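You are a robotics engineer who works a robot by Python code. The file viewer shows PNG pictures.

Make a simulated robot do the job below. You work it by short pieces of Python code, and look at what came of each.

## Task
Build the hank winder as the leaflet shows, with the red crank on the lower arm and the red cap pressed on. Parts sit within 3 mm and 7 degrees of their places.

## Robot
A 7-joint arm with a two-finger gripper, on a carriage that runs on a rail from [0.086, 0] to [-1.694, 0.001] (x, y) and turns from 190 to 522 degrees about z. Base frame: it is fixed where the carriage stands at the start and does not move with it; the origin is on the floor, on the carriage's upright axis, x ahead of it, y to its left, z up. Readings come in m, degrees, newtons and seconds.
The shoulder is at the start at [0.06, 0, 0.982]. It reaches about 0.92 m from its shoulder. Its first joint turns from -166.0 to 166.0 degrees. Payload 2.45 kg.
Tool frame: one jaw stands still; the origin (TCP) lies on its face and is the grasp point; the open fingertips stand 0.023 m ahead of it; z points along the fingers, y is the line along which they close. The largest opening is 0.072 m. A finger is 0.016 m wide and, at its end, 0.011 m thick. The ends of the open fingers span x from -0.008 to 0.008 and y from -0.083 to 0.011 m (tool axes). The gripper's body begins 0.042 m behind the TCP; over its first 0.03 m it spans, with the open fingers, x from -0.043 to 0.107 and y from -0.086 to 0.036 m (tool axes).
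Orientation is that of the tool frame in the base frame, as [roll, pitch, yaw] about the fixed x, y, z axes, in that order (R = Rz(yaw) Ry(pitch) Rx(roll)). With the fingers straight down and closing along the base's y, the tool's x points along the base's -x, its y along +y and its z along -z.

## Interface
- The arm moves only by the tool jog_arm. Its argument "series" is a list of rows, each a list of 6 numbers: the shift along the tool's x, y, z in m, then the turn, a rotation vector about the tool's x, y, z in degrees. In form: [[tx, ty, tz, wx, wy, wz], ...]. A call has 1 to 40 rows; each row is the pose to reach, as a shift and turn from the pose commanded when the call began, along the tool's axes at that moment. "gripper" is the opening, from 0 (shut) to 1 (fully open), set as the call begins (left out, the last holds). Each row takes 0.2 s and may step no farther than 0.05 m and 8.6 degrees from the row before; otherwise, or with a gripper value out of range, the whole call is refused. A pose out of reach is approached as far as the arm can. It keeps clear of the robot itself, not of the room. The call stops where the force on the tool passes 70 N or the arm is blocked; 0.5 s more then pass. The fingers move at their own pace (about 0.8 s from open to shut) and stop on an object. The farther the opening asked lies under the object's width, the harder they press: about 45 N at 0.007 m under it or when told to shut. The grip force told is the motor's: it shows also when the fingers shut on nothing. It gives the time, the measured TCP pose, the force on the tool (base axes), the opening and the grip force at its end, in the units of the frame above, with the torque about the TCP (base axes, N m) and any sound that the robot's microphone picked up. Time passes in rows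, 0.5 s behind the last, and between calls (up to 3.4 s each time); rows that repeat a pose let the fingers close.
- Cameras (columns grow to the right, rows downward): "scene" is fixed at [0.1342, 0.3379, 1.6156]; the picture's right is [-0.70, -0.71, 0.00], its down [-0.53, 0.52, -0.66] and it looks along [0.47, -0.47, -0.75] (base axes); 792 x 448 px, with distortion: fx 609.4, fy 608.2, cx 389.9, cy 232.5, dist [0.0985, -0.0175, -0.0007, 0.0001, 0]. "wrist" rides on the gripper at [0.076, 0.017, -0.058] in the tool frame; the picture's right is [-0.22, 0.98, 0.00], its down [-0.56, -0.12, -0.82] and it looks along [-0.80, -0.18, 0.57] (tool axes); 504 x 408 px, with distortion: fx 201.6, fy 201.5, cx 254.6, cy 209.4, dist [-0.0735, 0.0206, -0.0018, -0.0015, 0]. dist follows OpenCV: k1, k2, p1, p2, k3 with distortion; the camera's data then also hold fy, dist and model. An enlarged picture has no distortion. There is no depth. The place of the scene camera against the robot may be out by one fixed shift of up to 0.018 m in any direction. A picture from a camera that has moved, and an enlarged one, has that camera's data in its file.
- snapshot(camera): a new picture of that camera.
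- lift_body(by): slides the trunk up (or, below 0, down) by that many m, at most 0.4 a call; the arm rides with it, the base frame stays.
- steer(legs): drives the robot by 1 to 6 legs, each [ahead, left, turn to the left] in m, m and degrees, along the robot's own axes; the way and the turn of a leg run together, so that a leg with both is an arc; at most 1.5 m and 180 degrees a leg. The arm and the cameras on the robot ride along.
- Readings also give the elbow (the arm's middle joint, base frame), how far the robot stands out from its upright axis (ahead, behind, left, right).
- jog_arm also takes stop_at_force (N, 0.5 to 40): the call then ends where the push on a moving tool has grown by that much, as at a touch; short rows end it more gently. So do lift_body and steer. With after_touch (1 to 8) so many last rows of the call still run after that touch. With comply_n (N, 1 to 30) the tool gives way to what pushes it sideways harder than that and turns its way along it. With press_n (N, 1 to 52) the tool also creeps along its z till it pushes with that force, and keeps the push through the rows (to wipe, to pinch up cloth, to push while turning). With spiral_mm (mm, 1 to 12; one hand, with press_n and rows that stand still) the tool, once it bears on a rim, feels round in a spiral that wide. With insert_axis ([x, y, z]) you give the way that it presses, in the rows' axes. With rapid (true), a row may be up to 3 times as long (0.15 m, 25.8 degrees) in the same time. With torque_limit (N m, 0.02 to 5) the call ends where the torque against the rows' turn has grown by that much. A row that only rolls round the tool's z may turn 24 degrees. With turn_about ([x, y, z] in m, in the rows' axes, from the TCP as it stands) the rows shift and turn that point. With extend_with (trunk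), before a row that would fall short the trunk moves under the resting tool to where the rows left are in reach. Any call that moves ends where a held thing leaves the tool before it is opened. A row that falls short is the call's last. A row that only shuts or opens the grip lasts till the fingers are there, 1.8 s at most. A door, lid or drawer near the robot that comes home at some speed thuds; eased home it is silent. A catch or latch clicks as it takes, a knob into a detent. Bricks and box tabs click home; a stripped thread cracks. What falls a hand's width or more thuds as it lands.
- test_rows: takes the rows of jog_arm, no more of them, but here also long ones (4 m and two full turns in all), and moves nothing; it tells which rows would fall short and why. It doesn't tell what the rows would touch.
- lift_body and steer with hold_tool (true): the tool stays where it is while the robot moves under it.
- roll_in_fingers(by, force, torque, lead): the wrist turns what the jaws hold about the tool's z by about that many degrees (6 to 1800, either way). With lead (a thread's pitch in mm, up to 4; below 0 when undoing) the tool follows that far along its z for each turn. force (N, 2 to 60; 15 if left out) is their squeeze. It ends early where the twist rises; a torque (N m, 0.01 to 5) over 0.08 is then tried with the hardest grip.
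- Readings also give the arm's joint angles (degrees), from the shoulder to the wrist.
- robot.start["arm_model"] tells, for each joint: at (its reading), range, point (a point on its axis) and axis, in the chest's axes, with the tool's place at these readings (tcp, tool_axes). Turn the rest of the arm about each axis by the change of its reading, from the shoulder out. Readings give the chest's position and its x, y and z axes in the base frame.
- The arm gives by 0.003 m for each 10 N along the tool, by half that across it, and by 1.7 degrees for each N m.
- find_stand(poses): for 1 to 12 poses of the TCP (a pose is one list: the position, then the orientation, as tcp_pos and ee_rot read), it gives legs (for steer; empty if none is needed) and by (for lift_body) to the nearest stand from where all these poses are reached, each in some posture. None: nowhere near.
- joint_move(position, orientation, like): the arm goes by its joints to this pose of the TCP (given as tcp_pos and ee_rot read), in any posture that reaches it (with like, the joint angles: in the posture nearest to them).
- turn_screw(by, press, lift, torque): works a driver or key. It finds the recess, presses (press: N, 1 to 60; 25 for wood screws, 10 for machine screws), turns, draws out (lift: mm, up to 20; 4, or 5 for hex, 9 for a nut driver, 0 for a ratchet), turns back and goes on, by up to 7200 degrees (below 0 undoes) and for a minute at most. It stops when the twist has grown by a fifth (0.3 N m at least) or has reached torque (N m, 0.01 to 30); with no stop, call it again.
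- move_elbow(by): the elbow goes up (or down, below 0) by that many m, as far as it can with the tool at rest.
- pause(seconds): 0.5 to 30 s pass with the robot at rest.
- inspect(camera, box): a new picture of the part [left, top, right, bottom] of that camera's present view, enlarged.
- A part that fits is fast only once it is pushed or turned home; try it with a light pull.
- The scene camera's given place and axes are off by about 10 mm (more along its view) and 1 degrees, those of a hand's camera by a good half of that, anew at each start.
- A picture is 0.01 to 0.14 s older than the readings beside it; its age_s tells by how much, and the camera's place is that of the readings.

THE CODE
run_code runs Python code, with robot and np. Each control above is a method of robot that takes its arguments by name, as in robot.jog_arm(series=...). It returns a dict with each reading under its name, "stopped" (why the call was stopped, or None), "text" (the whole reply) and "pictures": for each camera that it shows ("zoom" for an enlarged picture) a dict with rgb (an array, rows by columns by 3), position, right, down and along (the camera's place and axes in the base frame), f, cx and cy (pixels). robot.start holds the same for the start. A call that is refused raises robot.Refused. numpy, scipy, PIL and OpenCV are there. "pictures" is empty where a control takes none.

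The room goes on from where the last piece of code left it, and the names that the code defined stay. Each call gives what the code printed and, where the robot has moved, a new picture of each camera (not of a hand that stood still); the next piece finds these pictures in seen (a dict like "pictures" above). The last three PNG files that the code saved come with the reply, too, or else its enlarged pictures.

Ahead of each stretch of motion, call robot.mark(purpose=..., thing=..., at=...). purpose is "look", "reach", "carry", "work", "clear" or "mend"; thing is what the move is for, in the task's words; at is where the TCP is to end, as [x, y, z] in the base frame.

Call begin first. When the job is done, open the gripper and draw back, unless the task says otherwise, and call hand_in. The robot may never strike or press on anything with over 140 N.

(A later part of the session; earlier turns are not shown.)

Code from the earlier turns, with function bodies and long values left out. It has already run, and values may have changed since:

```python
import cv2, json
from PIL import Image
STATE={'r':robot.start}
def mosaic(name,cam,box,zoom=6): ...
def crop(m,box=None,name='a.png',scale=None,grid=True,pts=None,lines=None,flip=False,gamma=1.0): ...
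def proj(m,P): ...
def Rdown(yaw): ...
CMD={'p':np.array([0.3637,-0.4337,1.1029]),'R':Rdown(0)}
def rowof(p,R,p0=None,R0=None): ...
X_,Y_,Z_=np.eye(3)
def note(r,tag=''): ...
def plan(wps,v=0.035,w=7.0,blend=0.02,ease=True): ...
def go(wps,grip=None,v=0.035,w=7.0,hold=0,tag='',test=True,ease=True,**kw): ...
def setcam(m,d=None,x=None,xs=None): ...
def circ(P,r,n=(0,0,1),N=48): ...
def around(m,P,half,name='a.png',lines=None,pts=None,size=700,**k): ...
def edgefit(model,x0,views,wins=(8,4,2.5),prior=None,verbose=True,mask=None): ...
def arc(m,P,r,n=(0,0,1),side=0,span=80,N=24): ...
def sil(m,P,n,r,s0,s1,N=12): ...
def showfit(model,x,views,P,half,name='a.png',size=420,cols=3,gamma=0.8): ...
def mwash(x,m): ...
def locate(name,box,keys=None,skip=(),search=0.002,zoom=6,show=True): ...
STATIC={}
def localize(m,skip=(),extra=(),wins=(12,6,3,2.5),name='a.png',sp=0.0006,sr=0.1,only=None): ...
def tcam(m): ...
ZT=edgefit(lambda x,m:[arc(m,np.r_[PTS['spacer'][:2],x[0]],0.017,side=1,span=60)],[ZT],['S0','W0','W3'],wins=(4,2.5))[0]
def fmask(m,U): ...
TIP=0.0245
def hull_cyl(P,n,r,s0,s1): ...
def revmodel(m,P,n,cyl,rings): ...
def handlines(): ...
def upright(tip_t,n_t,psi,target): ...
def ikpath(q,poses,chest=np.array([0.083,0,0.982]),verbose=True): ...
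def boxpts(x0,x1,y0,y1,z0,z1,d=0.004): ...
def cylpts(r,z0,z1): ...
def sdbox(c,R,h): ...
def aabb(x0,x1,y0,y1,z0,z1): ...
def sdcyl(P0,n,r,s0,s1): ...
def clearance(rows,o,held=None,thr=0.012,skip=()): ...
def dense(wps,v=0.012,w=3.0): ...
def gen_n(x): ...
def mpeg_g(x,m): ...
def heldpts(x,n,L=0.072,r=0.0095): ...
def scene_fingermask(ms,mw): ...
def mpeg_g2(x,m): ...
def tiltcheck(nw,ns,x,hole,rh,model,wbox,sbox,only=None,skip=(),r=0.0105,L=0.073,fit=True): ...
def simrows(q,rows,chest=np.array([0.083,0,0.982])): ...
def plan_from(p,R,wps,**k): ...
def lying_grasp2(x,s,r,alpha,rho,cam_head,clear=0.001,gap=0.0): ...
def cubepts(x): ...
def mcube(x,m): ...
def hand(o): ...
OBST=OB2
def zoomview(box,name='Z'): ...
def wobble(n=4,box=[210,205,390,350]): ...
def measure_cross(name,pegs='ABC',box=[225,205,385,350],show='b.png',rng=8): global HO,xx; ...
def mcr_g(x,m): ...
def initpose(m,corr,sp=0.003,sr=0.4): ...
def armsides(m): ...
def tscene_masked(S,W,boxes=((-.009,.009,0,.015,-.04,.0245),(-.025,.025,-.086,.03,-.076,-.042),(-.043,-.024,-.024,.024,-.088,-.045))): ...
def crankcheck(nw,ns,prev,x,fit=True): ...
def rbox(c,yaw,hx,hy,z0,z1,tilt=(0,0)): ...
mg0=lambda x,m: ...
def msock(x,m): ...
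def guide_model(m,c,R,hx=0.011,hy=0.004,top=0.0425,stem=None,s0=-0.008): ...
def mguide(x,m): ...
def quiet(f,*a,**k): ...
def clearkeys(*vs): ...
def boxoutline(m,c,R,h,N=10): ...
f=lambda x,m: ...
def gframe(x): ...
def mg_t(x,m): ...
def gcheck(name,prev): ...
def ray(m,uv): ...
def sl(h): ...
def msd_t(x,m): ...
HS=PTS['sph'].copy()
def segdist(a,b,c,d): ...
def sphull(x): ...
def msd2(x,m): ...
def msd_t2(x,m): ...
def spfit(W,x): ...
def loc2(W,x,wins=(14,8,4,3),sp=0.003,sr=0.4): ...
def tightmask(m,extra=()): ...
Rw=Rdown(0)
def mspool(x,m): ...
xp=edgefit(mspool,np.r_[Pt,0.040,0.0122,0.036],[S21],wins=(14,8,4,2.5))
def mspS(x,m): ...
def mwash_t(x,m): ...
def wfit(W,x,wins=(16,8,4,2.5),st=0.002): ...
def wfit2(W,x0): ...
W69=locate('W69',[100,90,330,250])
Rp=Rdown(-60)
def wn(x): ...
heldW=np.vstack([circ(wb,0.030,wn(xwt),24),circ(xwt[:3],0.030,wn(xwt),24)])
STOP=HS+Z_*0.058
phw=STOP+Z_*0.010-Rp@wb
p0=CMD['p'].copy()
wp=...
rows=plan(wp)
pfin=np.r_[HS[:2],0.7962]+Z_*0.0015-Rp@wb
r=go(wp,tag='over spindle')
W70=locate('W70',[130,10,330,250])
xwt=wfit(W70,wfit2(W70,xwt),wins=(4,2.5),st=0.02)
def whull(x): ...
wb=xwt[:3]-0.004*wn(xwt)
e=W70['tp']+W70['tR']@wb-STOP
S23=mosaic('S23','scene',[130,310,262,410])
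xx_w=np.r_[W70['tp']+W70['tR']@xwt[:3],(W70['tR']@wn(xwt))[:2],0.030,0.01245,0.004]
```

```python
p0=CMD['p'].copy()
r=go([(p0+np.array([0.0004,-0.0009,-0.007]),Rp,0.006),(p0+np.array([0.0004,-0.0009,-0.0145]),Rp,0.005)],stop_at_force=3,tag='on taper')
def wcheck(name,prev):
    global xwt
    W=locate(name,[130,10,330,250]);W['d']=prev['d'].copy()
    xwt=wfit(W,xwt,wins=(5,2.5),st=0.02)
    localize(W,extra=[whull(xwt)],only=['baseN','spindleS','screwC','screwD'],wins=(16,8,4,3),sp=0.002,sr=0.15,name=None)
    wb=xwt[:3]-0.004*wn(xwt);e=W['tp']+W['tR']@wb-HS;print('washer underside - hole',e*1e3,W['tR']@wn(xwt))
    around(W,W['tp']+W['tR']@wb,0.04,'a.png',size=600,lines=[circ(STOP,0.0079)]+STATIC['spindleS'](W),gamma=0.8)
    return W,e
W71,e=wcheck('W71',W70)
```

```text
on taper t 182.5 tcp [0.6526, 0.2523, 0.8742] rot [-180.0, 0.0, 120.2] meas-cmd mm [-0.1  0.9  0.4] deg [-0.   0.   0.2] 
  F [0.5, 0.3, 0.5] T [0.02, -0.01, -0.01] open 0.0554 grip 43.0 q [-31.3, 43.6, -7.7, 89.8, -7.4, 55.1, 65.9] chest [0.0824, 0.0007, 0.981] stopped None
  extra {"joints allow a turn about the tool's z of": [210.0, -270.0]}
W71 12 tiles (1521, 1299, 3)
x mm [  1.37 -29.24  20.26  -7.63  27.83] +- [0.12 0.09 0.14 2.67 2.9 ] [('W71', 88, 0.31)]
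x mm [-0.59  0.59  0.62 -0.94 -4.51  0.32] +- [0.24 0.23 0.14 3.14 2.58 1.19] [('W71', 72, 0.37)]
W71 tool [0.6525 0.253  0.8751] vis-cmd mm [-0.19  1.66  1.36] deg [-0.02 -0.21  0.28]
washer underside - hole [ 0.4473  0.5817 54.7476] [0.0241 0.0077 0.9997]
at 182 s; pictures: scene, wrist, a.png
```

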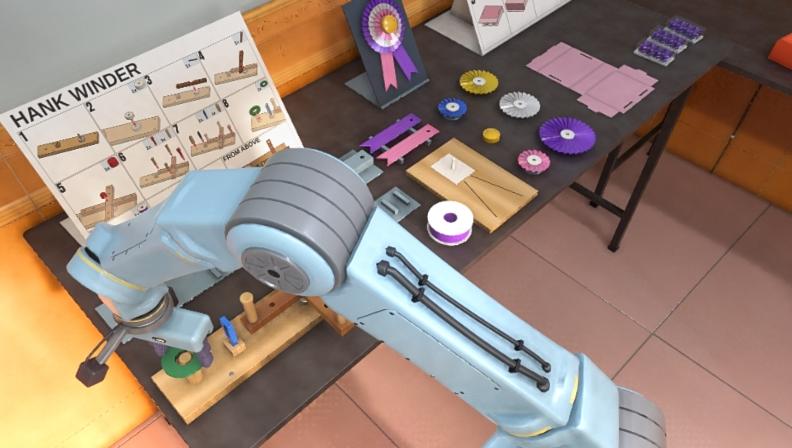

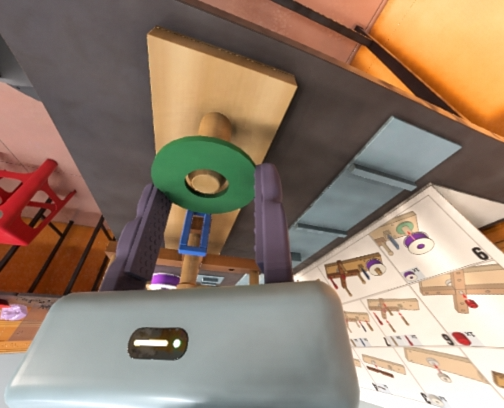

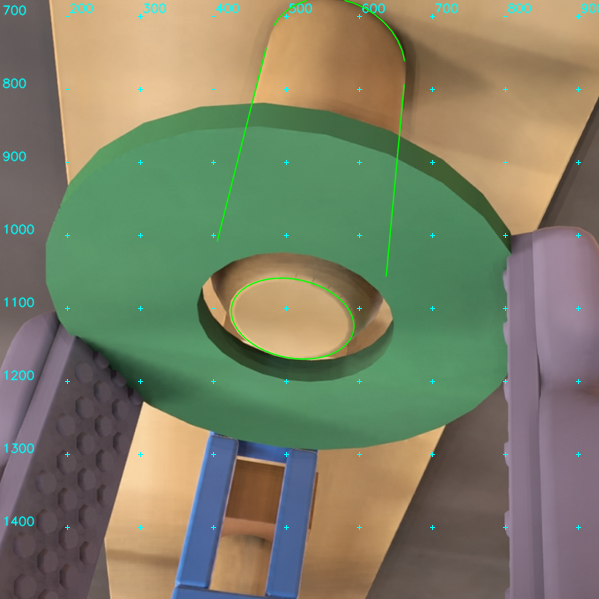

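```python
p0=CMD['p'].copy()
r=go([(p0+np.array([-0.0003,-0.0003,-0.005]),Rp,0.004),(p0+np.array([-0.0003,-0.0004,-0.0533]),Rp,0.005)],stop_at_force=5,tag='washer down')
W72=locate('W72',[100,10,360,260]);W72['d']=W71['d'].copy()
xwt=wfit(W72,xwt,wins=(5,2.5),st=0.02)
localize(W72,extra=[whull(xwt)],only=['baseN'],wins=(16,8,4,3),sp=0.001,sr=0.15,name='b.png')
wb=xwt[:3]-0.004*wn(xwt);e=W72['tp']+W72['tR']@wb-HS;print('washer underside - hole',e*1e3,W72['tR']@wn(xwt))
```

```text
STOP/TEXT: t: 184.9
tcp_pos: [0.6515, 0.2525, 0.8403]
ee_rot: [179.9, -0.1, 120.1]
force: [0.2, 0.2, -0.2]
ft_torque: [-0.02, 0.01, -0.01]
opening: 0.0544
grip_force: 44.5
joint angles: [-31.0, 46.5, -7.3, 90.9, -5.4, 50.3, 66.9]
elbow: [0.4204, 0.1607, 1.2331]
joints allow a turn about the tool's z of: [200.0, -280.0]
trunk travel left (down, up): [-0.464, 0.126]
robot x, y, heading: [0.0844, -0.0007, -0.0]
stands out: [0.628, 1.988, 0.357, 0.218]
chest position: [0.0824, 0.0009, 0.9809]
chest axes: [[1.0, -0.0001, 0.0001], [0.0001, 1.0, -0.0002], [-0.0001, 0.0002, 1.0]]
stopped in row 10: the force on the tool changed by as much as was asked; the commanded pose now lies on the row's line, as far along as the tool got
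washer down t 184.9 tcp [0.6515, 0.2525, 0.8403] rot [179.9, -0.1, 120.1] meas-cmd mm [0. 0. 0.] deg [ 0.14 -0.04  0.1 ] 
  F [0.2, 0.2, -0.2] T [-0.02, 0.01, -0.01] open 0.0544 grip 44.5 q [-31.0, 46.5, -7.3, 90.9, -5.4, 50.3, 66.9] chest [0.0824, 0.0009, 0.9809] stopped stopped in row 10: the force on the tool changed by as much as was asked; the commanded pose now lies on the row's line, as far along as the tool got
  extra {"joints allow a turn about the tool's z of": [200.0, -280.0], 'stopped in row 10': "the force on the tool changed by as much as was asked; the commanded pose now lies on the row's line, as far along as the tool got"}
W72 16 tiles (1594, 1679, 3)
x mm [  2.46 -29.32  19.08 -13.93   2.44] +- [ 0.75  0.35  0.79 18.95 13.79] [('W72', 14, 0.52)]
x mm [ 0.02  1.08  0.46 -1.21 -0.12  0.9 ] +- [0.2  0.07 0.11 2.13 2.97 0.99] [('W72', 45, 0.1)]
W72 tool [0.6522 0.2532 0.8409] vis-cmd mm [0.7  0.66 0.57] deg [0.07 0.03 0.19]
washer underside - hole [-0.5331  1.7441 21.7525] [ 0.0096 -0.012   0.9999]
at 185 s; pictures: scene, wrist, a.png, b.png
```

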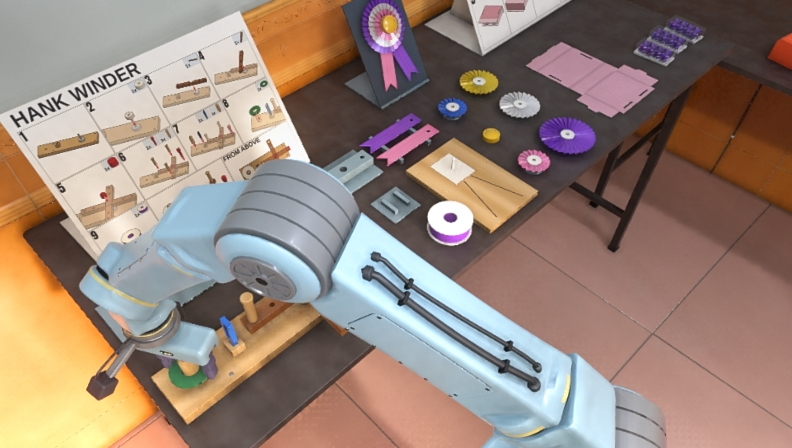

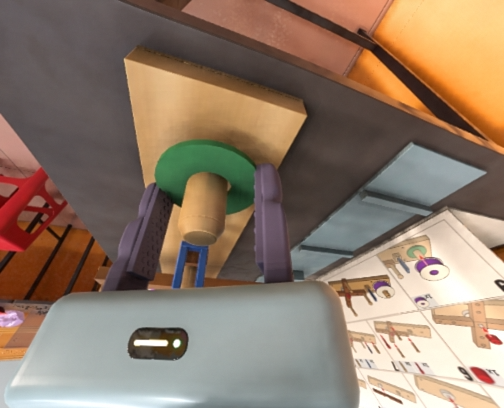

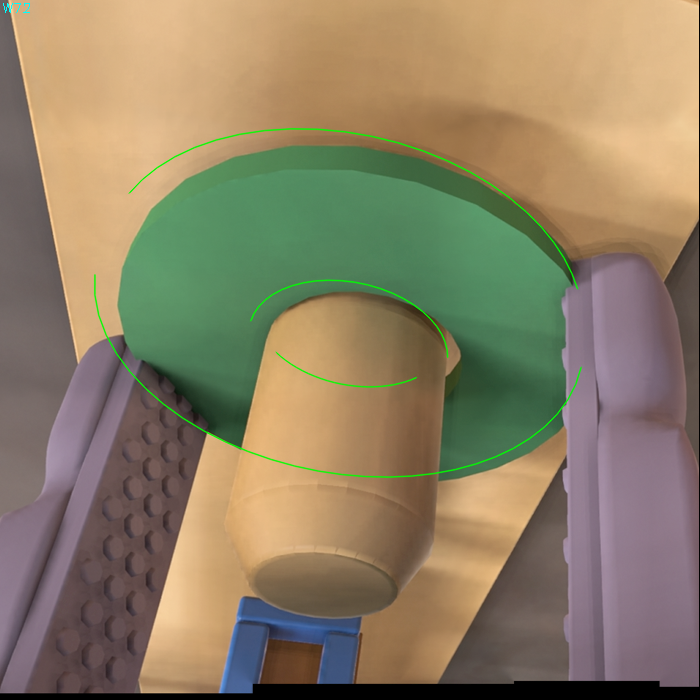

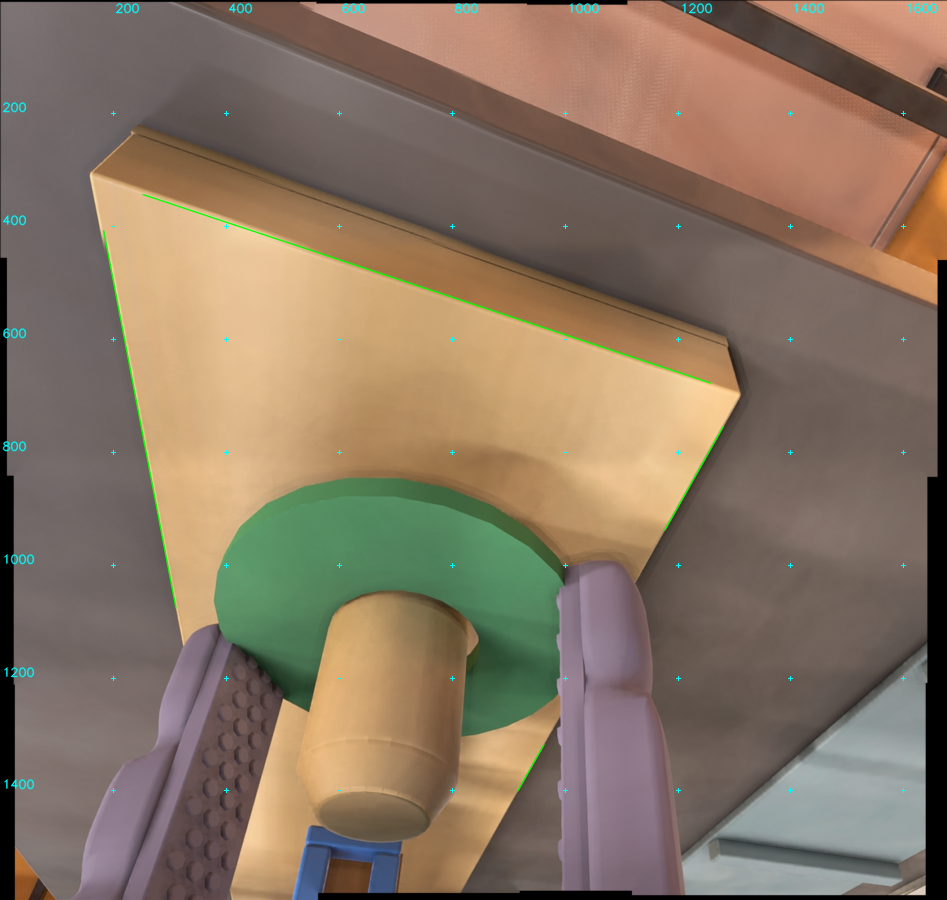

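```python
def mwash_t3(x,m):
    n=wn(x);P=x[:3]
    far=arc(m,P,0.030,n,-1,110,60)
    return [far[:22],far[-26:],arc(m,P,0.030,n,1,70,30),arc(m,P,0.01245,n,1,100,30),arc(m,P-0.004*n,0.030,n,1,60)]
def wfit3(W,x0,sp_x):
    T=tcam(W);o=W['opening'];T['M']=tightmask(W,[(-.009,.009,-o-.017,-o+.0006,-.04,.0245),(hull_cyl(HS,Z_,0.0118,0.036,0.058)-W['tp'])@W['tR']])
    g=cv2.GaussianBlur(W['rgb'].astype(np.float32),(0,0),1.5);G=np.sqrt((cv2.Sobel(g,cv2.CV_32F,1,0)**2+cv2.Sobel(g,cv2.CV_32F,0,1)**2).sum(-1));G=np.minimum(G,25)*T['M'];G=cv2.GaussianBlur(G,(0,0),2.5)
    def sc(x):
        U=np.vstack([proj(T,l) for l in mwash_t3(x,T)]).round().astype(int);return G[np.clip(U[:,1],0,G.shape[0]-1),np.clip(U[:,0],0,G.shape[1]-1)].mean()
    from scipy.optimize import differential_evolution as de
    s=de(lambda x:-sc(x),[(x0[0]-.004,x0[0]+.004),(x0[1]-.003,x0[1]+.003),(x0[2]-.004,x0[2]+.004),(-.15,.15),(-.15,.15)],seed=1,popsize=25,maxiter=80,tol=1e-4,polish=False)
    x=edgefit(mwash_t3,s.x,[T],wins=(4,2.5),mask=fmask);showfit(mwash_t3,x,[T],x[:3],0.045,size=700,name='a.png');return x
xwt=wfit3(W72,np.array([0.0,-0.0285,0.021,0,0]),None)
def mspTop(x,m):
    n=np.array([x[2],x[3],1.]);n/=np.linalg.norm(n);B=np.r_[x[:2],0.7962]
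    return sil(m,B,n,0.0115,0.030,0.048,10)+[arc(m,B+n*0.0577,0.0079,n,-1,80,16)]
xq=edgefit(mspTop,np.r_[HS[:2],0,0],[W72],wins=(10,5,2.5),prior=lambda x:(x[:2]-HS[:2])/0.0004)
showfit(mspTop,xq,[W72],HS+Z_*0.04,0.03,size=500,name='b.png')
wb=xwt[:3]-0.004*wn(xwt);e=W72['tp']+W72['tR']@wb-HS;print('washer underside - hole',e*1e3,W72['tR']@wn(xwt))
```

```text
x mm [ -0.35 -28.37  19.68  -7.19   7.89] +- [0.14 0.1  0.15 2.93 3.54] [('W72', 82, 0.37)]
x mm [626.04 238.65  23.   -30.83] +- [ 0.24  0.53  5.81 13.04] [('W72', 35, 0.91)]
washer underside - hole [ 1.6939 -0.2445 21.1433] [ 0.011  -0.0034  0.9999]
at 185 s; pictures: a.png, b.png
```

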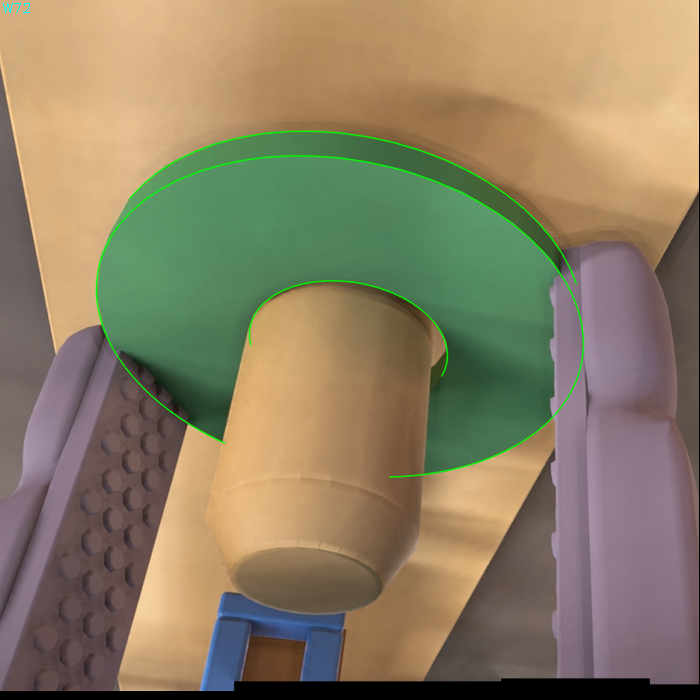

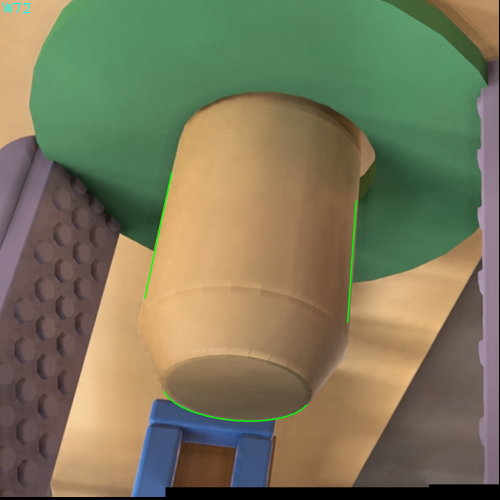

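```python
p0=CMD['p'].copy()
r=go([(p0+np.array([-0.0013,0.0004,-0.002]),Rp,0.002),(p0+np.array([-0.0014,0.0004,-0.0195]),Rp,0.005)],stop_at_force=5,tag='washer down')
W73=locate('W73',[100,10,360,260]);W73['d']=W72['d'].copy()
localize(W73,extra=[whull(xwt)],only=['baseN'],wins=(16,8,4,3),sp=0.001,sr=0.15,name='c.png')
xwt=wfit3(W73,xwt,None)
xq=edgefit(mspTop,np.r_[HS[:2],0,0],[W73],wins=(14,7,4,2.5),prior=lambda x:(x[:2]-HS[:2])/0.0004)
showfit(mspTop,xq,[W73],HS+Z_*0.04,0.03,size=500,name='b.png')
wb=xwt[:3]-0.004*wn(xwt);e=W73['tp']+W73['tR']@wb-HS;print('washer underside - hole',e*1e3,W73['tR']@wn(xwt))
```

```text
washer down t 186.8 tcp [0.6495, 0.2518, 0.8229] rot [-180.0, -0.1, 120.1] meas-cmd mm [-0.6 -1.1  2.1] deg [0.09 0.05 0.1 ] 
  F [0.1, -0.2, -0.2] T [0.01, -0.01, 0.0] open 0.0544 grip 45.0 q [-31.0, 48.1, -7.1, 91.6, -4.3, 47.7, 67.4] chest [0.0824, 0.0007, 0.9809] stopped None
  extra {"joints allow a turn about the tool's z of": [200.0, -280.0]}
W73 16 tiles (1594, 1679, 3)
x mm [-0.11  0.53  0.19 -1.48 -1.37  0.55] +- [0.12 0.05 0.08 1.95 2.36 1.06] [('W73', 41, 0.07)]
W73 tool [0.6502 0.2531 0.8228] vis-cmd mm [0.12 0.21 1.98] deg [0.04 0.06 0.16]
x mm [ -0.33 -28.34  19.66  -7.41   8.14] +- [0.14 0.1  0.15 2.95 2.91] [('W73', 88, 0.33)]
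x mm [626.3  238.86  -0.19  -8.64] +- [ 0.21  0.56  5.42 15.59] [('W73', 18, 0.14)]
washer underside - hole [-0.2966 -0.2589  3.0997] [ 0.0117 -0.003   0.9999]
at 187 s; pictures: scene, wrist, c.png, a.png, b.png
```

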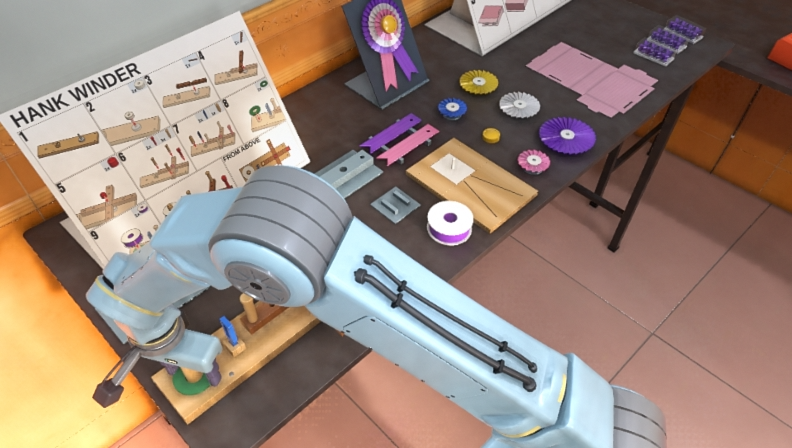

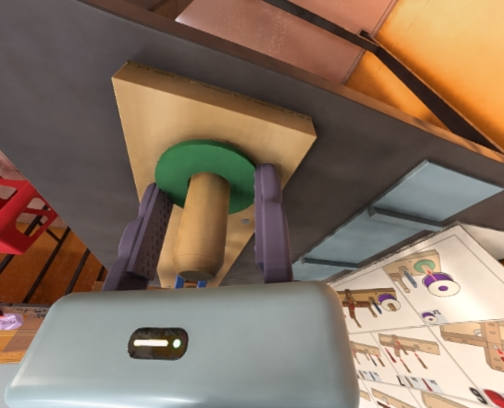

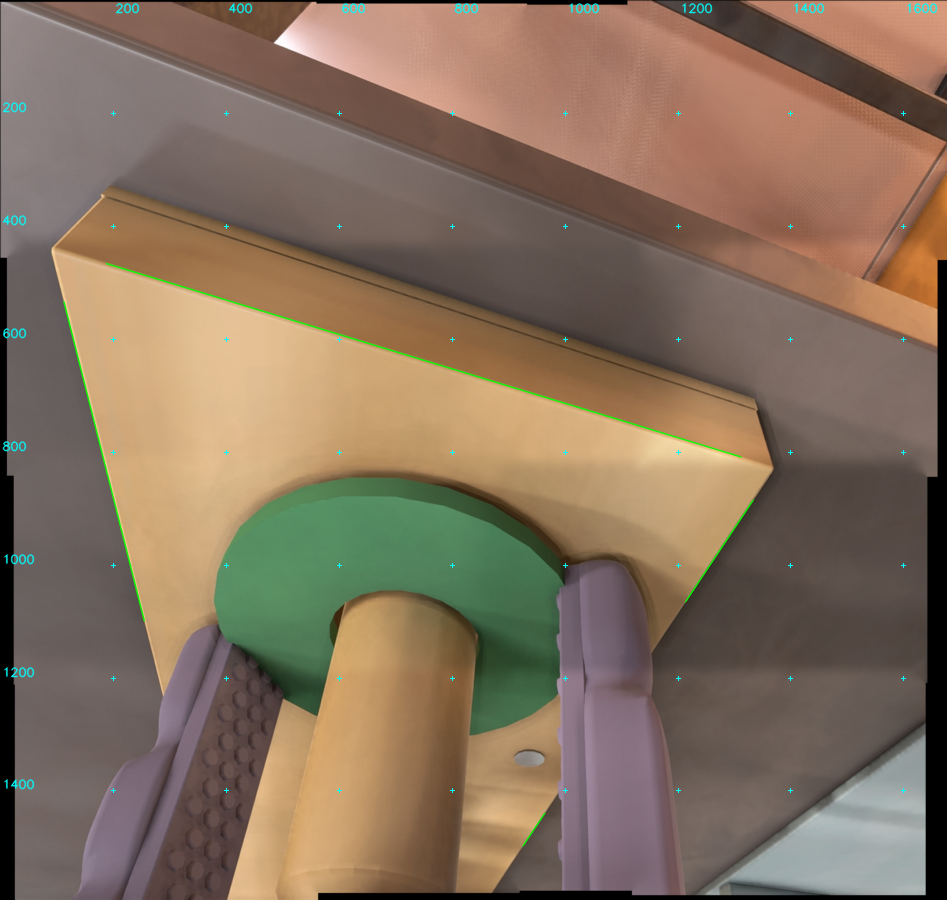

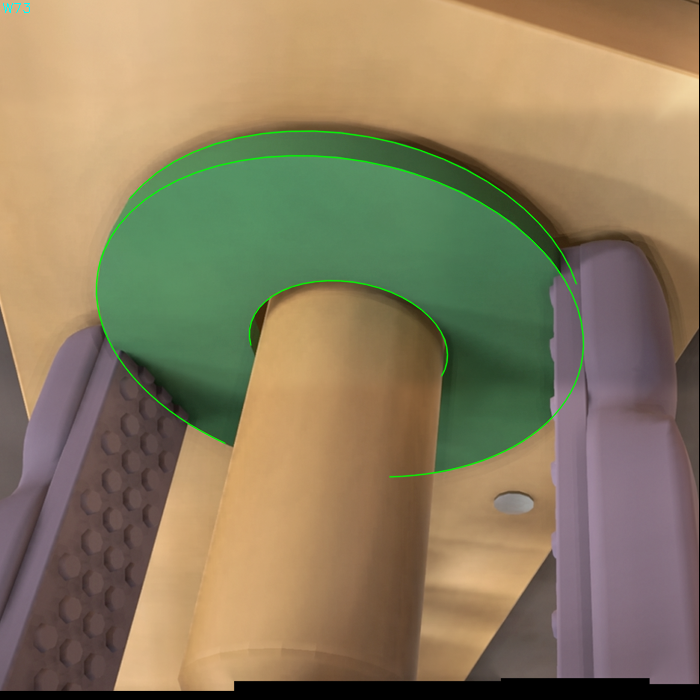

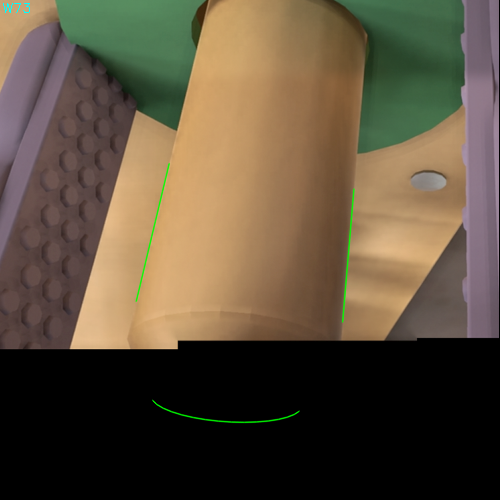

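```python
yt=Rp[:,1];p0=CMD['p'].copy()
OBST['spool']=sdcyl(np.r_[xp[:2],ZT],Z_,0.041,0,0.0293)
SPT=xp[:3].copy()
psp=SPT-Rp@np.array([0,0.0055,TIP-0.009])
pre=[(p0-Z_*0.0005,Rp),(p0+yt*0.002-Z_*0.001,Rp),(p0+yt*0.0045,Rp)];pA=pre[-1][0]
wp=[(pA+Z_*0.075,Rp,0.025),(pA+np.array([-0.005,-0.04,0.135]),Rp),(np.array([0.595,-0.10,0.968]),Rp,0.045),(psp+np.array([0.002,0.025,0.10]),Rp),(psp+Z_*0.024,Rp,0.025)]
rowsP=pre+plan_from(pA,Rp,wp)
qs=simrows(STATE['r']['joint angles'],rowsP)
D=plan_from(pA,Rp,[a[:2] for a in wp],v=0.008,w=3,ease=False)
clearance(D[2:],0.072,thr=0.03);clearance(D[12:],0.044,thr=0.03);clearance([(psp,Rp)],0.044,thr=0.03)
t=robot.test_rows(series=[rowof(*a) for a in rowsP])['text'];print(t,psp)
k=7
if 'every row is in reach' in t:
    robot.mark(purpose='clear',thing='green washer',at=list(map(float,rowsP[k-1][0])))
    r=robot.jog_arm(series=[rowof(*a) for a in rowsP[:k]],gripper=1.0);print(r['stopped']);CMD['p'],CMD['R']=rowsP[k-1][0].copy(),rowsP[k-1][1].copy();note(r,'released')
    if r['stopped'] is None:
        W74=locate('W74',[130,20,330,250]);crop(W74,name='a.png',gamma=0.8)
        robot.mark(purpose='reach',thing='spool',at=list(map(float,psp)))
        r=robot.jog_arm(series=[rowof(*a) for a in rowsP[k:]],gripper=0.61);print(r['stopped']);CMD['p'],CMD['R']=rowsP[-1][0].copy(),rowsP[-1][1].copy();note(r,'over spool')
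```

```text
25 rows; end [ 24.  39. -10. 107.   1.  40.   8.] max step [5. 3. 1. 5. 2. 3. 6.] travel [56. 41.  8. 26. 19. 41. 60.] err 0.0
clear<30 mm: [('fix', 'spool', 14.8, 84), ('fix', 'spindleS', 20.8, 0), ('fix', 'base', 23.8, 0), ('mov', 'base', 23.8, 0), ('mov', 'spindleS', 28.2, 0)]
clear<30 mm: [('fix', 'spool', 14.8, 74), ('mov', 'spool', 17.0, 74), ('mov', 'board', 29.6, 74)]
clear<30 mm: [('fix', 'spool', -9.2, 0), ('mov', 'board', 5.6, 0), ('mov', 'spool', 8.5, 0), ('fix', 'board', 19.3, 0), ('fix', 'table', 20.1, 0), ('mov', 'table', 20.1, 0)]
every row is in reach [ 0.5669 -0.2597  0.8231]
None
released t 188.9 tcp [0.6569, 0.2529, 0.9004] rot [-180.0, -0.1, 120.1] meas-cmd mm [ 3.1 -0.5  1.9] deg [0.09 0.05 0.1 ] 
  F [0.8, -0.5, -0.3] T [0.02, -0.04, -0.02] open 0.0714 grip 0.1 q [-31.5, 41.9, -8.5, 87.9, -8.5, 59.4, 64.4] chest [0.0824, 0.0008, 0.9809] stopped None
  extra {"joints allow a turn about the tool's z of": [210.0, -270.0]}
W74 12 tiles (1456, 1296, 3)
None
over spool t 192.8 tcp [0.5684, -0.2619, 0.8471] rot [-180.0, -0.1, 120.1] meas-cmd mm [ 1.5 -2.2 -0. ] deg [0.09 0.05 0.1 ] 
  F [-0.2, 0.1, 0.2] T [0.0, 0.02, -0.03] open 0.0436 grip 0.2 q [23.6, 39.2, -11.2, 106.6, 1.6, 41.1, 6.8] chest [0.0823, 0.0007, 0.981] stopped None
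  extra {"joints allow a turn about the tool's z of": [270.0, -230.0]}
at 193 s; pictures: scene, wrist, a.png
```

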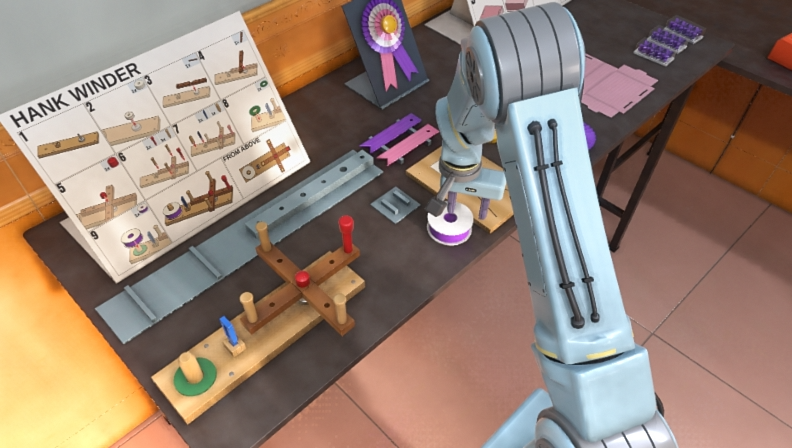

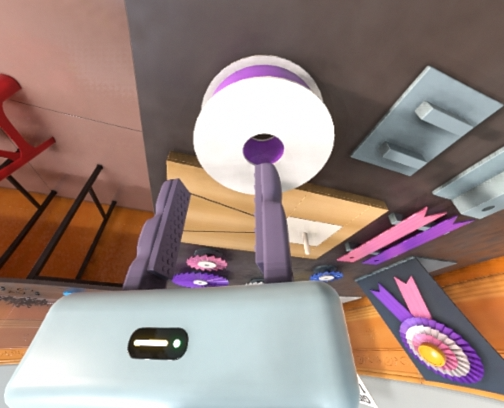

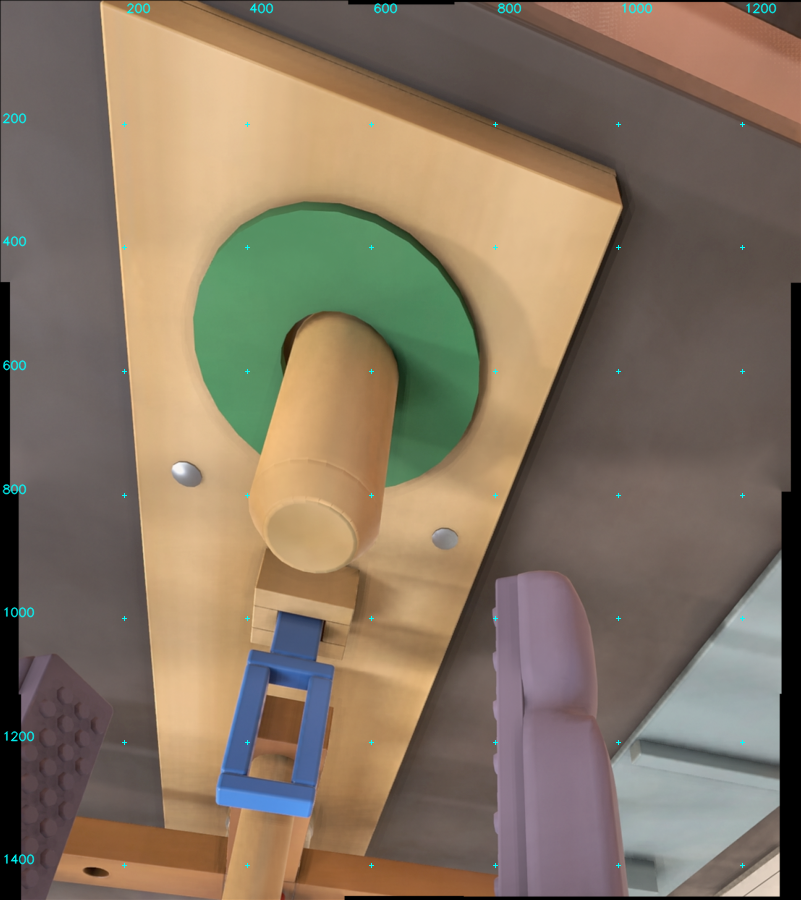

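```python
S24=mosaic('S24','scene',[130,320,262,420]);setcam(S24)
localize(W74,extra=[(hull_cyl(HS,Z_,0.013,0,0.06)-W74['tp'])@W74['tR']],only=['baseN','screwC','screwD'],wins=(24,12,6,3),sp=0.002,sr=0.15,name=None)
for m in (W74,S24):
    M=np.ones(m['rgb'].shape[:2],np.uint8);cv2.fillConvexPoly(M,cv2.convexHull(proj(m,hull_cyl(HS,Z_,0.013,0.004,0.06)).astype(np.int32)),0);m['M']=M
def mwo(x,m):
    n=np.array([x[3],x[4],1.]);n/=np.linalg.norm(n);P=x[:3]
    return [arc(m,P,0.030,n,-1,95,40),arc(m,P-0.004*n,0.030,n,1,70,24)]
xwf=edgefit(mwo,np.r_[HS[:2],0.8002,0,0],[W74,S24],wins=(30,20,10,5,2.5),mask=fmask)
showfit(mwo,xwf,[W74,S24],HS,0.045,size=600,name='b.png')
xq=edgefit(lambda x,m:revmodel(m,x[:3],np.r_[x[3:5],1]/np.linalg.norm(np.r_[x[3:5],1]),[(0.024,0.060,0.0115,14)],[(0.072,0.0079,1)]),np.r_[HS-Z_*0.0141,0,0],[W74,S24],wins=(10,5,2.5))
W75=locate('W75',[160,40,370,230])
def mspool_t(x,m):
    n=wn(x);T=x[:3];B=T-n*x[5]
    return [arc(m,T,x[6],n,-1,100,44),arc(m,T,x[7],n,1,85,20),arc(m,B,x[6],n,1,65,30)]
def spoolfit(W,x,wins=(20,10,5,2.5),st=0.002,free=False):
    T=tcam(W);o=W['opening'];T['M']=tightmask(W,[(-.009,.009,-o-.017,-o+.0006,-.04,.0245)]);x0=x.copy()
    x=edgefit(mspool_t,x,[T],wins=wins,mask=fmask,prior=lambda x:np.r_[x[3]/st,x[4]/st,(x[5]-x0[5])/(0.002 if free else 0.00003),(x[6]-x0[6])/0.00005,(x[7]-x0[7])/0.0001]);showfit(mspool_t,x,[T],x[:3]-wn(x)*0.01,0.06,size=700,name='a.png');return x
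xsp=spoolfit(W75,np.r_[(SPT-W75['tp'])@W75['tR'],0,0,0.0292,0.04095,0.01243],free=True)
```

```text
S24 2 tiles (596, 798, 3)
x mm [-0.46 -0.01  0.2   0.67 -0.65  0.02] +- [0.3  0.17 0.15 1.91 2.48 0.74] [('W74', 100, 0.16)]
W74 tool [0.6568 0.2529 0.9004] vis-cmd mm [ 89.84 512.53  53.23] deg [0.16 0.06 0.19]
x mm [625.53 238.54 800.2   10.57 -14.35] +- [0.06 0.06 0.13 5.2  5.09] [('W74', 50, 0.51), ('S24', 53, 0.3)]
x mm [626.41 238.67 782.55  -1.25   3.9 ] +- [0.15 0.28 0.19 3.26 6.23] [('W74', 40, 0.55), ('S24', 40, 0.45)]
W75 9 tiles (1205, 1351, 3)
x mm [ 2.14  4.57 39.51  1.48 -1.33 28.97 40.94 12.5 ] +- [0.17 0.05 0.19 2.08 1.68 0.31 0.07 0.07] [('W75', 85, 0.3)]
at 193 s; pictures: b.png, a.png
```

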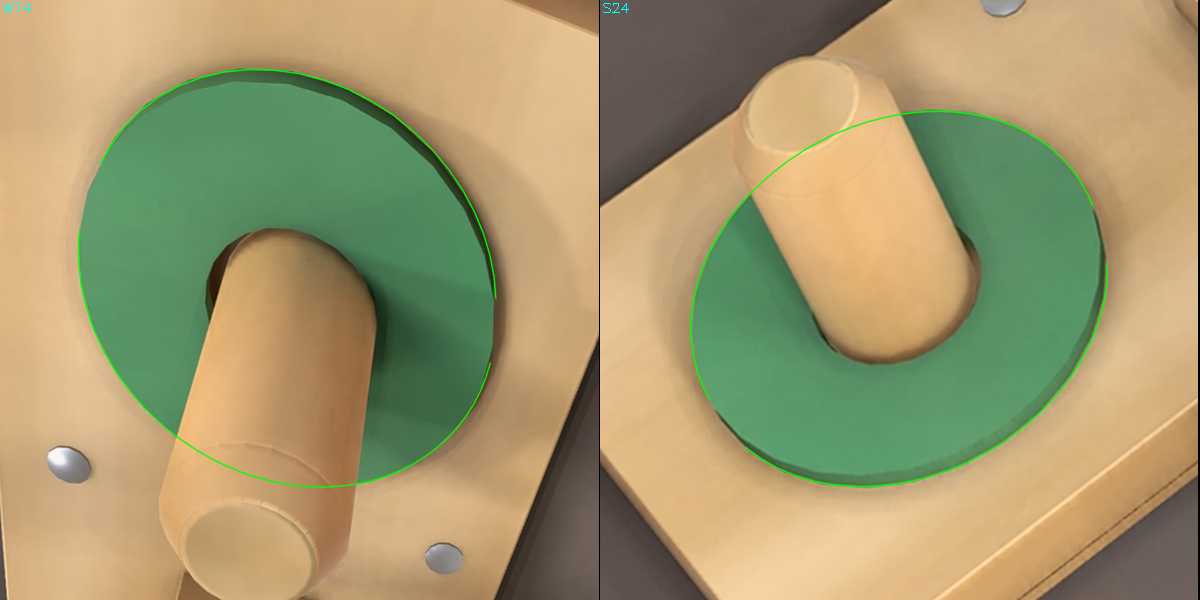

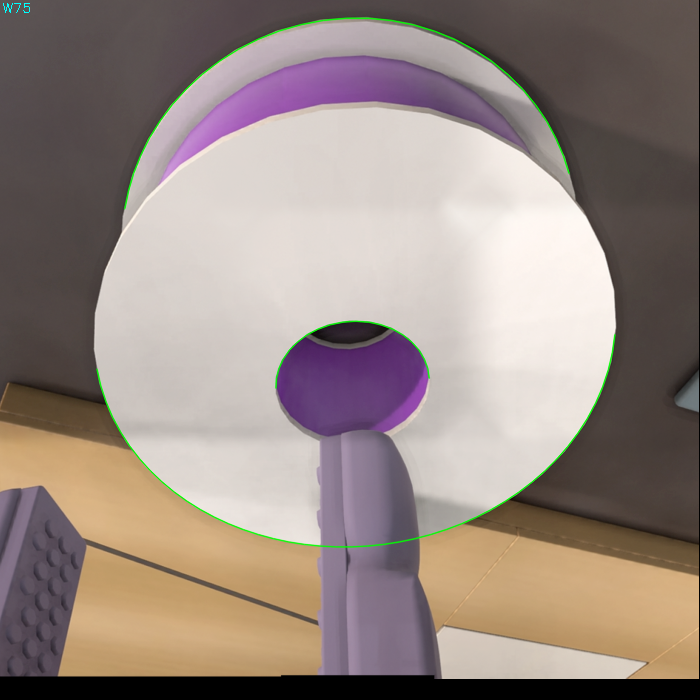

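```python
p0=CMD['p'].copy();d1=Rp@np.array([0.0008,-0.0008,0.011]);d2=Rp@np.array([0.0008,-0.0008,0.0245])
r=go([(p0+d1,Rp,0.006),(p0+d2,Rp,0.005)],stop_at_force=3,tag='in bore')
W76=locate('W76',[140,50,370,260])
dp=(W76['tp']-W75['tp'])@W75['tR'];print(dp*1e3)
x0=xsp.copy();x0[:3]-=dp
xsp=spoolfit(W76,x0,wins=(30,16,8,4,2.5))
```

```text
in bore t 194.5 tcp [0.5665, -0.2589, 0.8255] rot [-180.0, -0.1, 120.1] meas-cmd mm [0.7 0.5 2.9] deg [0.09 0.05 0.1 ] 
  F [-0.2, 0.3, -0.4] T [0.02, -0.05, -0.01] open 0.0436 grip 0.1 q [23.8, 41.4, -10.5, 107.6, 3.3, 37.4, 7.4] chest [0.0823, 0.0007, 0.981] stopped None
  extra {"joints allow a turn about the tool's z of": [270.0, -230.0]}
W76 12 tiles (1325, 1471, 3)
[ 3.2912 -0.1546 22.2206]
x mm [-1.48  4.51 17.38  1.2  -1.37 28.97 40.94 12.52] +- [0.14 0.07 0.14 2.08 2.03 0.04 0.07 0.08] [('W76', 72, 0.27)]
at 195 s; pictures: scene, wrist, a.png
```

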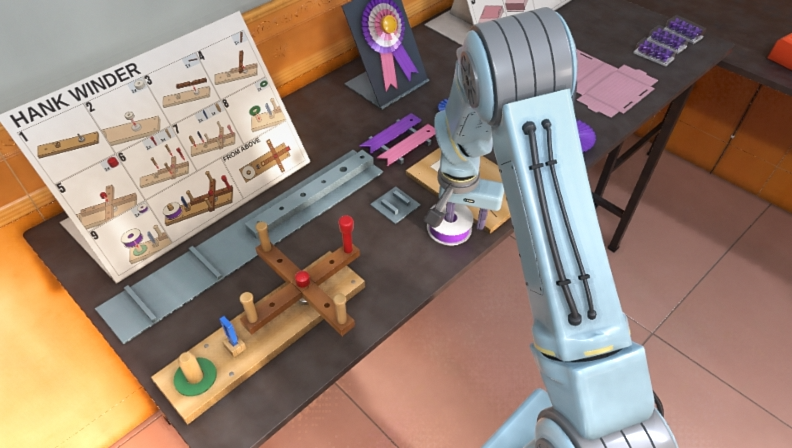

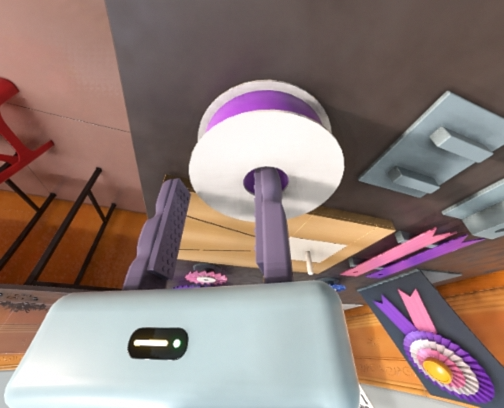

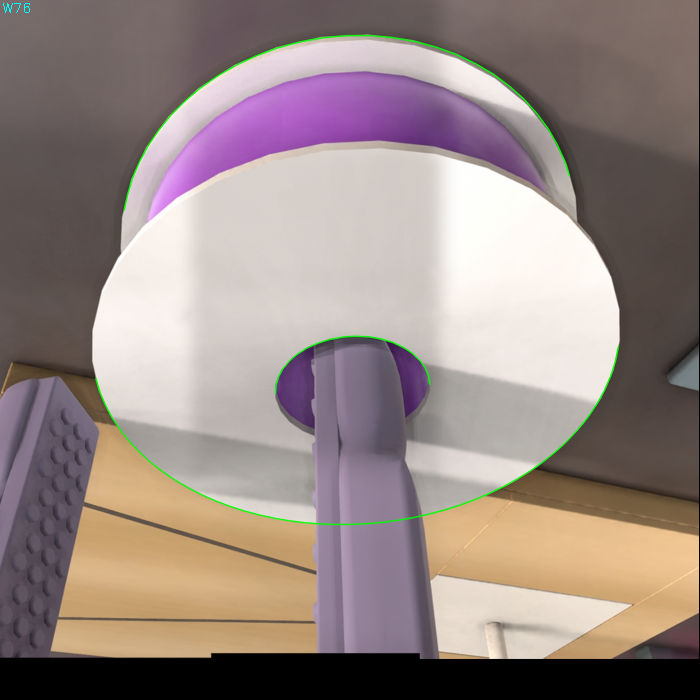

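```python
p0=CMD['p'].copy()
r=go([(p0+Rp@np.array([-0.0010,-0.0036,0.0016]),Rp,0.002)],stop_at_force=4,tag='at wall')
r=robot.jog_arm(series=[[0,0,0,0,0,0]],gripper=0.0);note(r,'grip spool')
W77=locate('W77',[140,50,390,260])
x0=xsp.copy();x0[:3]=[0,0.010,0.0156]
xsp=spoolfit(W77,x0,wins=(30,16,8,4,2.5),st=0.03)
```

```text
at wall t 195.6 tcp [0.563, -0.262, 0.8235] rot [-180.0, -0.1, 120.1] meas-cmd mm [-0.2  0.   2.5] deg [0.09 0.05 0.1 ] 
  F [0.4, -1.1, -0.4] T [-0.03, 0.0, -0.01] open 0.0436 grip 0.1 q [24.4, 41.6, -10.4, 107.7, 3.5, 37.1, 6.9] chest [0.0824, 0.0007, 0.981] stopped None
  extra {"joints allow a turn about the tool's z of": [270.0, -230.0]}
grip spool t 196.4 tcp [0.5629, -0.2621, 0.8235] rot [-180.0, -0.1, 120.1] meas-cmd mm [-0.3 -0.1  2.5] deg [0.09 0.05 0.1 ] 
  F [0.4, 0.7, 0.1] T [-0.01, -0.03, -0.01] open 0.0296 grip 44.6 q [24.4, 41.6, -10.4, 107.7, 3.5, 37.0, 7.0] chest [0.0824, 0.0007, 0.9809] stopped None
  extra {'mean force': [-0.06, -0.35, 0.1], "joints allow a turn about the tool's z of": [270.0, -230.0]}
W77 16 tiles (1334, 1600, 3)
x mm [-0.94  9.57 14.74  1.14 -0.41 28.97 40.94 12.48] +- [0.14 0.05 0.15 3.2  1.9  0.04 0.07 0.07] [('W77', 67, 0.33)]
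at 196 s; pictures: scene, wrist, a.png
```

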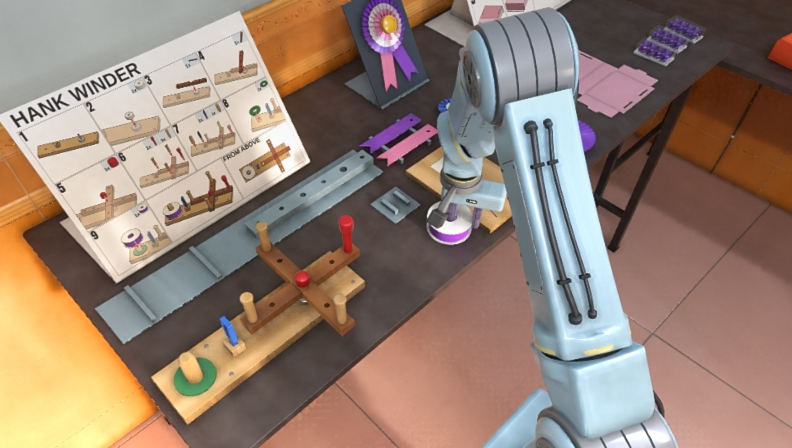

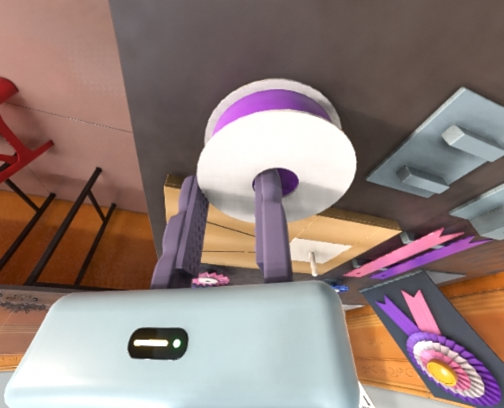

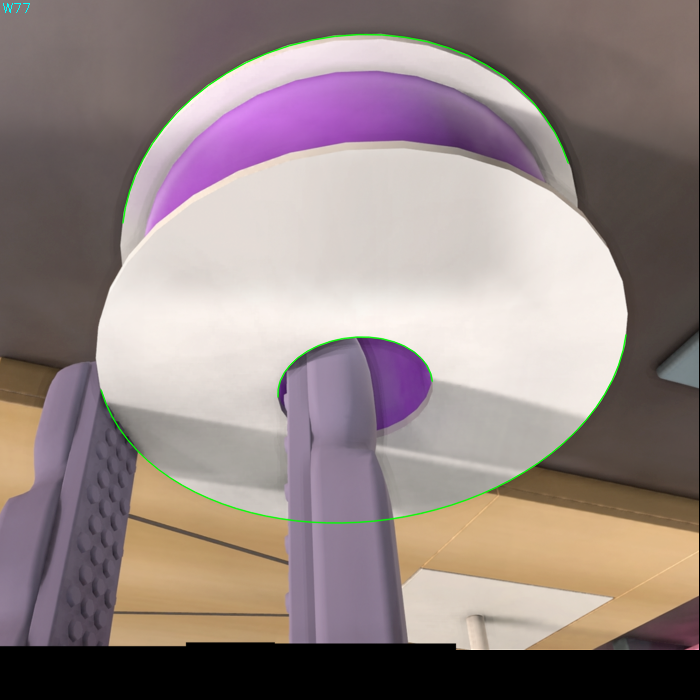

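```python
sb=xsp[:3]-wn(xsp)*xsp[5]
psf=STOP-Z_*0.017-Rp@sb
robot.mark(purpose='carry',thing='spool',at=list(map(float,psf)))
p0=CMD['p'].copy()
r=go([(p0+Z_*0.012,Rp,0.008),(p0+Z_*0.04,Rp,0.02)],tag='spool lifted')
W78=locate('W78',[140,50,390,260])
xsp=spoolfit(W78,xsp,wins=(16,8,4,2.5),st=0.05)
```

```text
spool lifted t 197.7 tcp [0.5643, -0.2621, 0.8631] rot [-180.0, 0.0, 120.1] meas-cmd mm [ 1.1 -0.1  2.1] deg [-0.   0.   0.1] 
  F [-0.3, 0.0, -0.1] T [-0.02, -0.02, -0.01] open 0.029 grip 44.7 q [23.3, 37.4, -11.8, 106.9, 0.6, 43.0, 6.4] chest [0.0823, 0.0007, 0.9809] stopped None
  extra {"joints allow a turn about the tool's z of": [280.0, -230.0]}
W78 16 tiles (1334, 1600, 3)
x mm [-0.91  9.86 14.72  0.59 -0.09 28.97 40.94 12.49] +- [0.14 0.06 0.15 3.14 1.98 0.04 0.07 0.07] [('W78', 66, 0.36)]
at 198 s; pictures: scene, wrist, a.png
```

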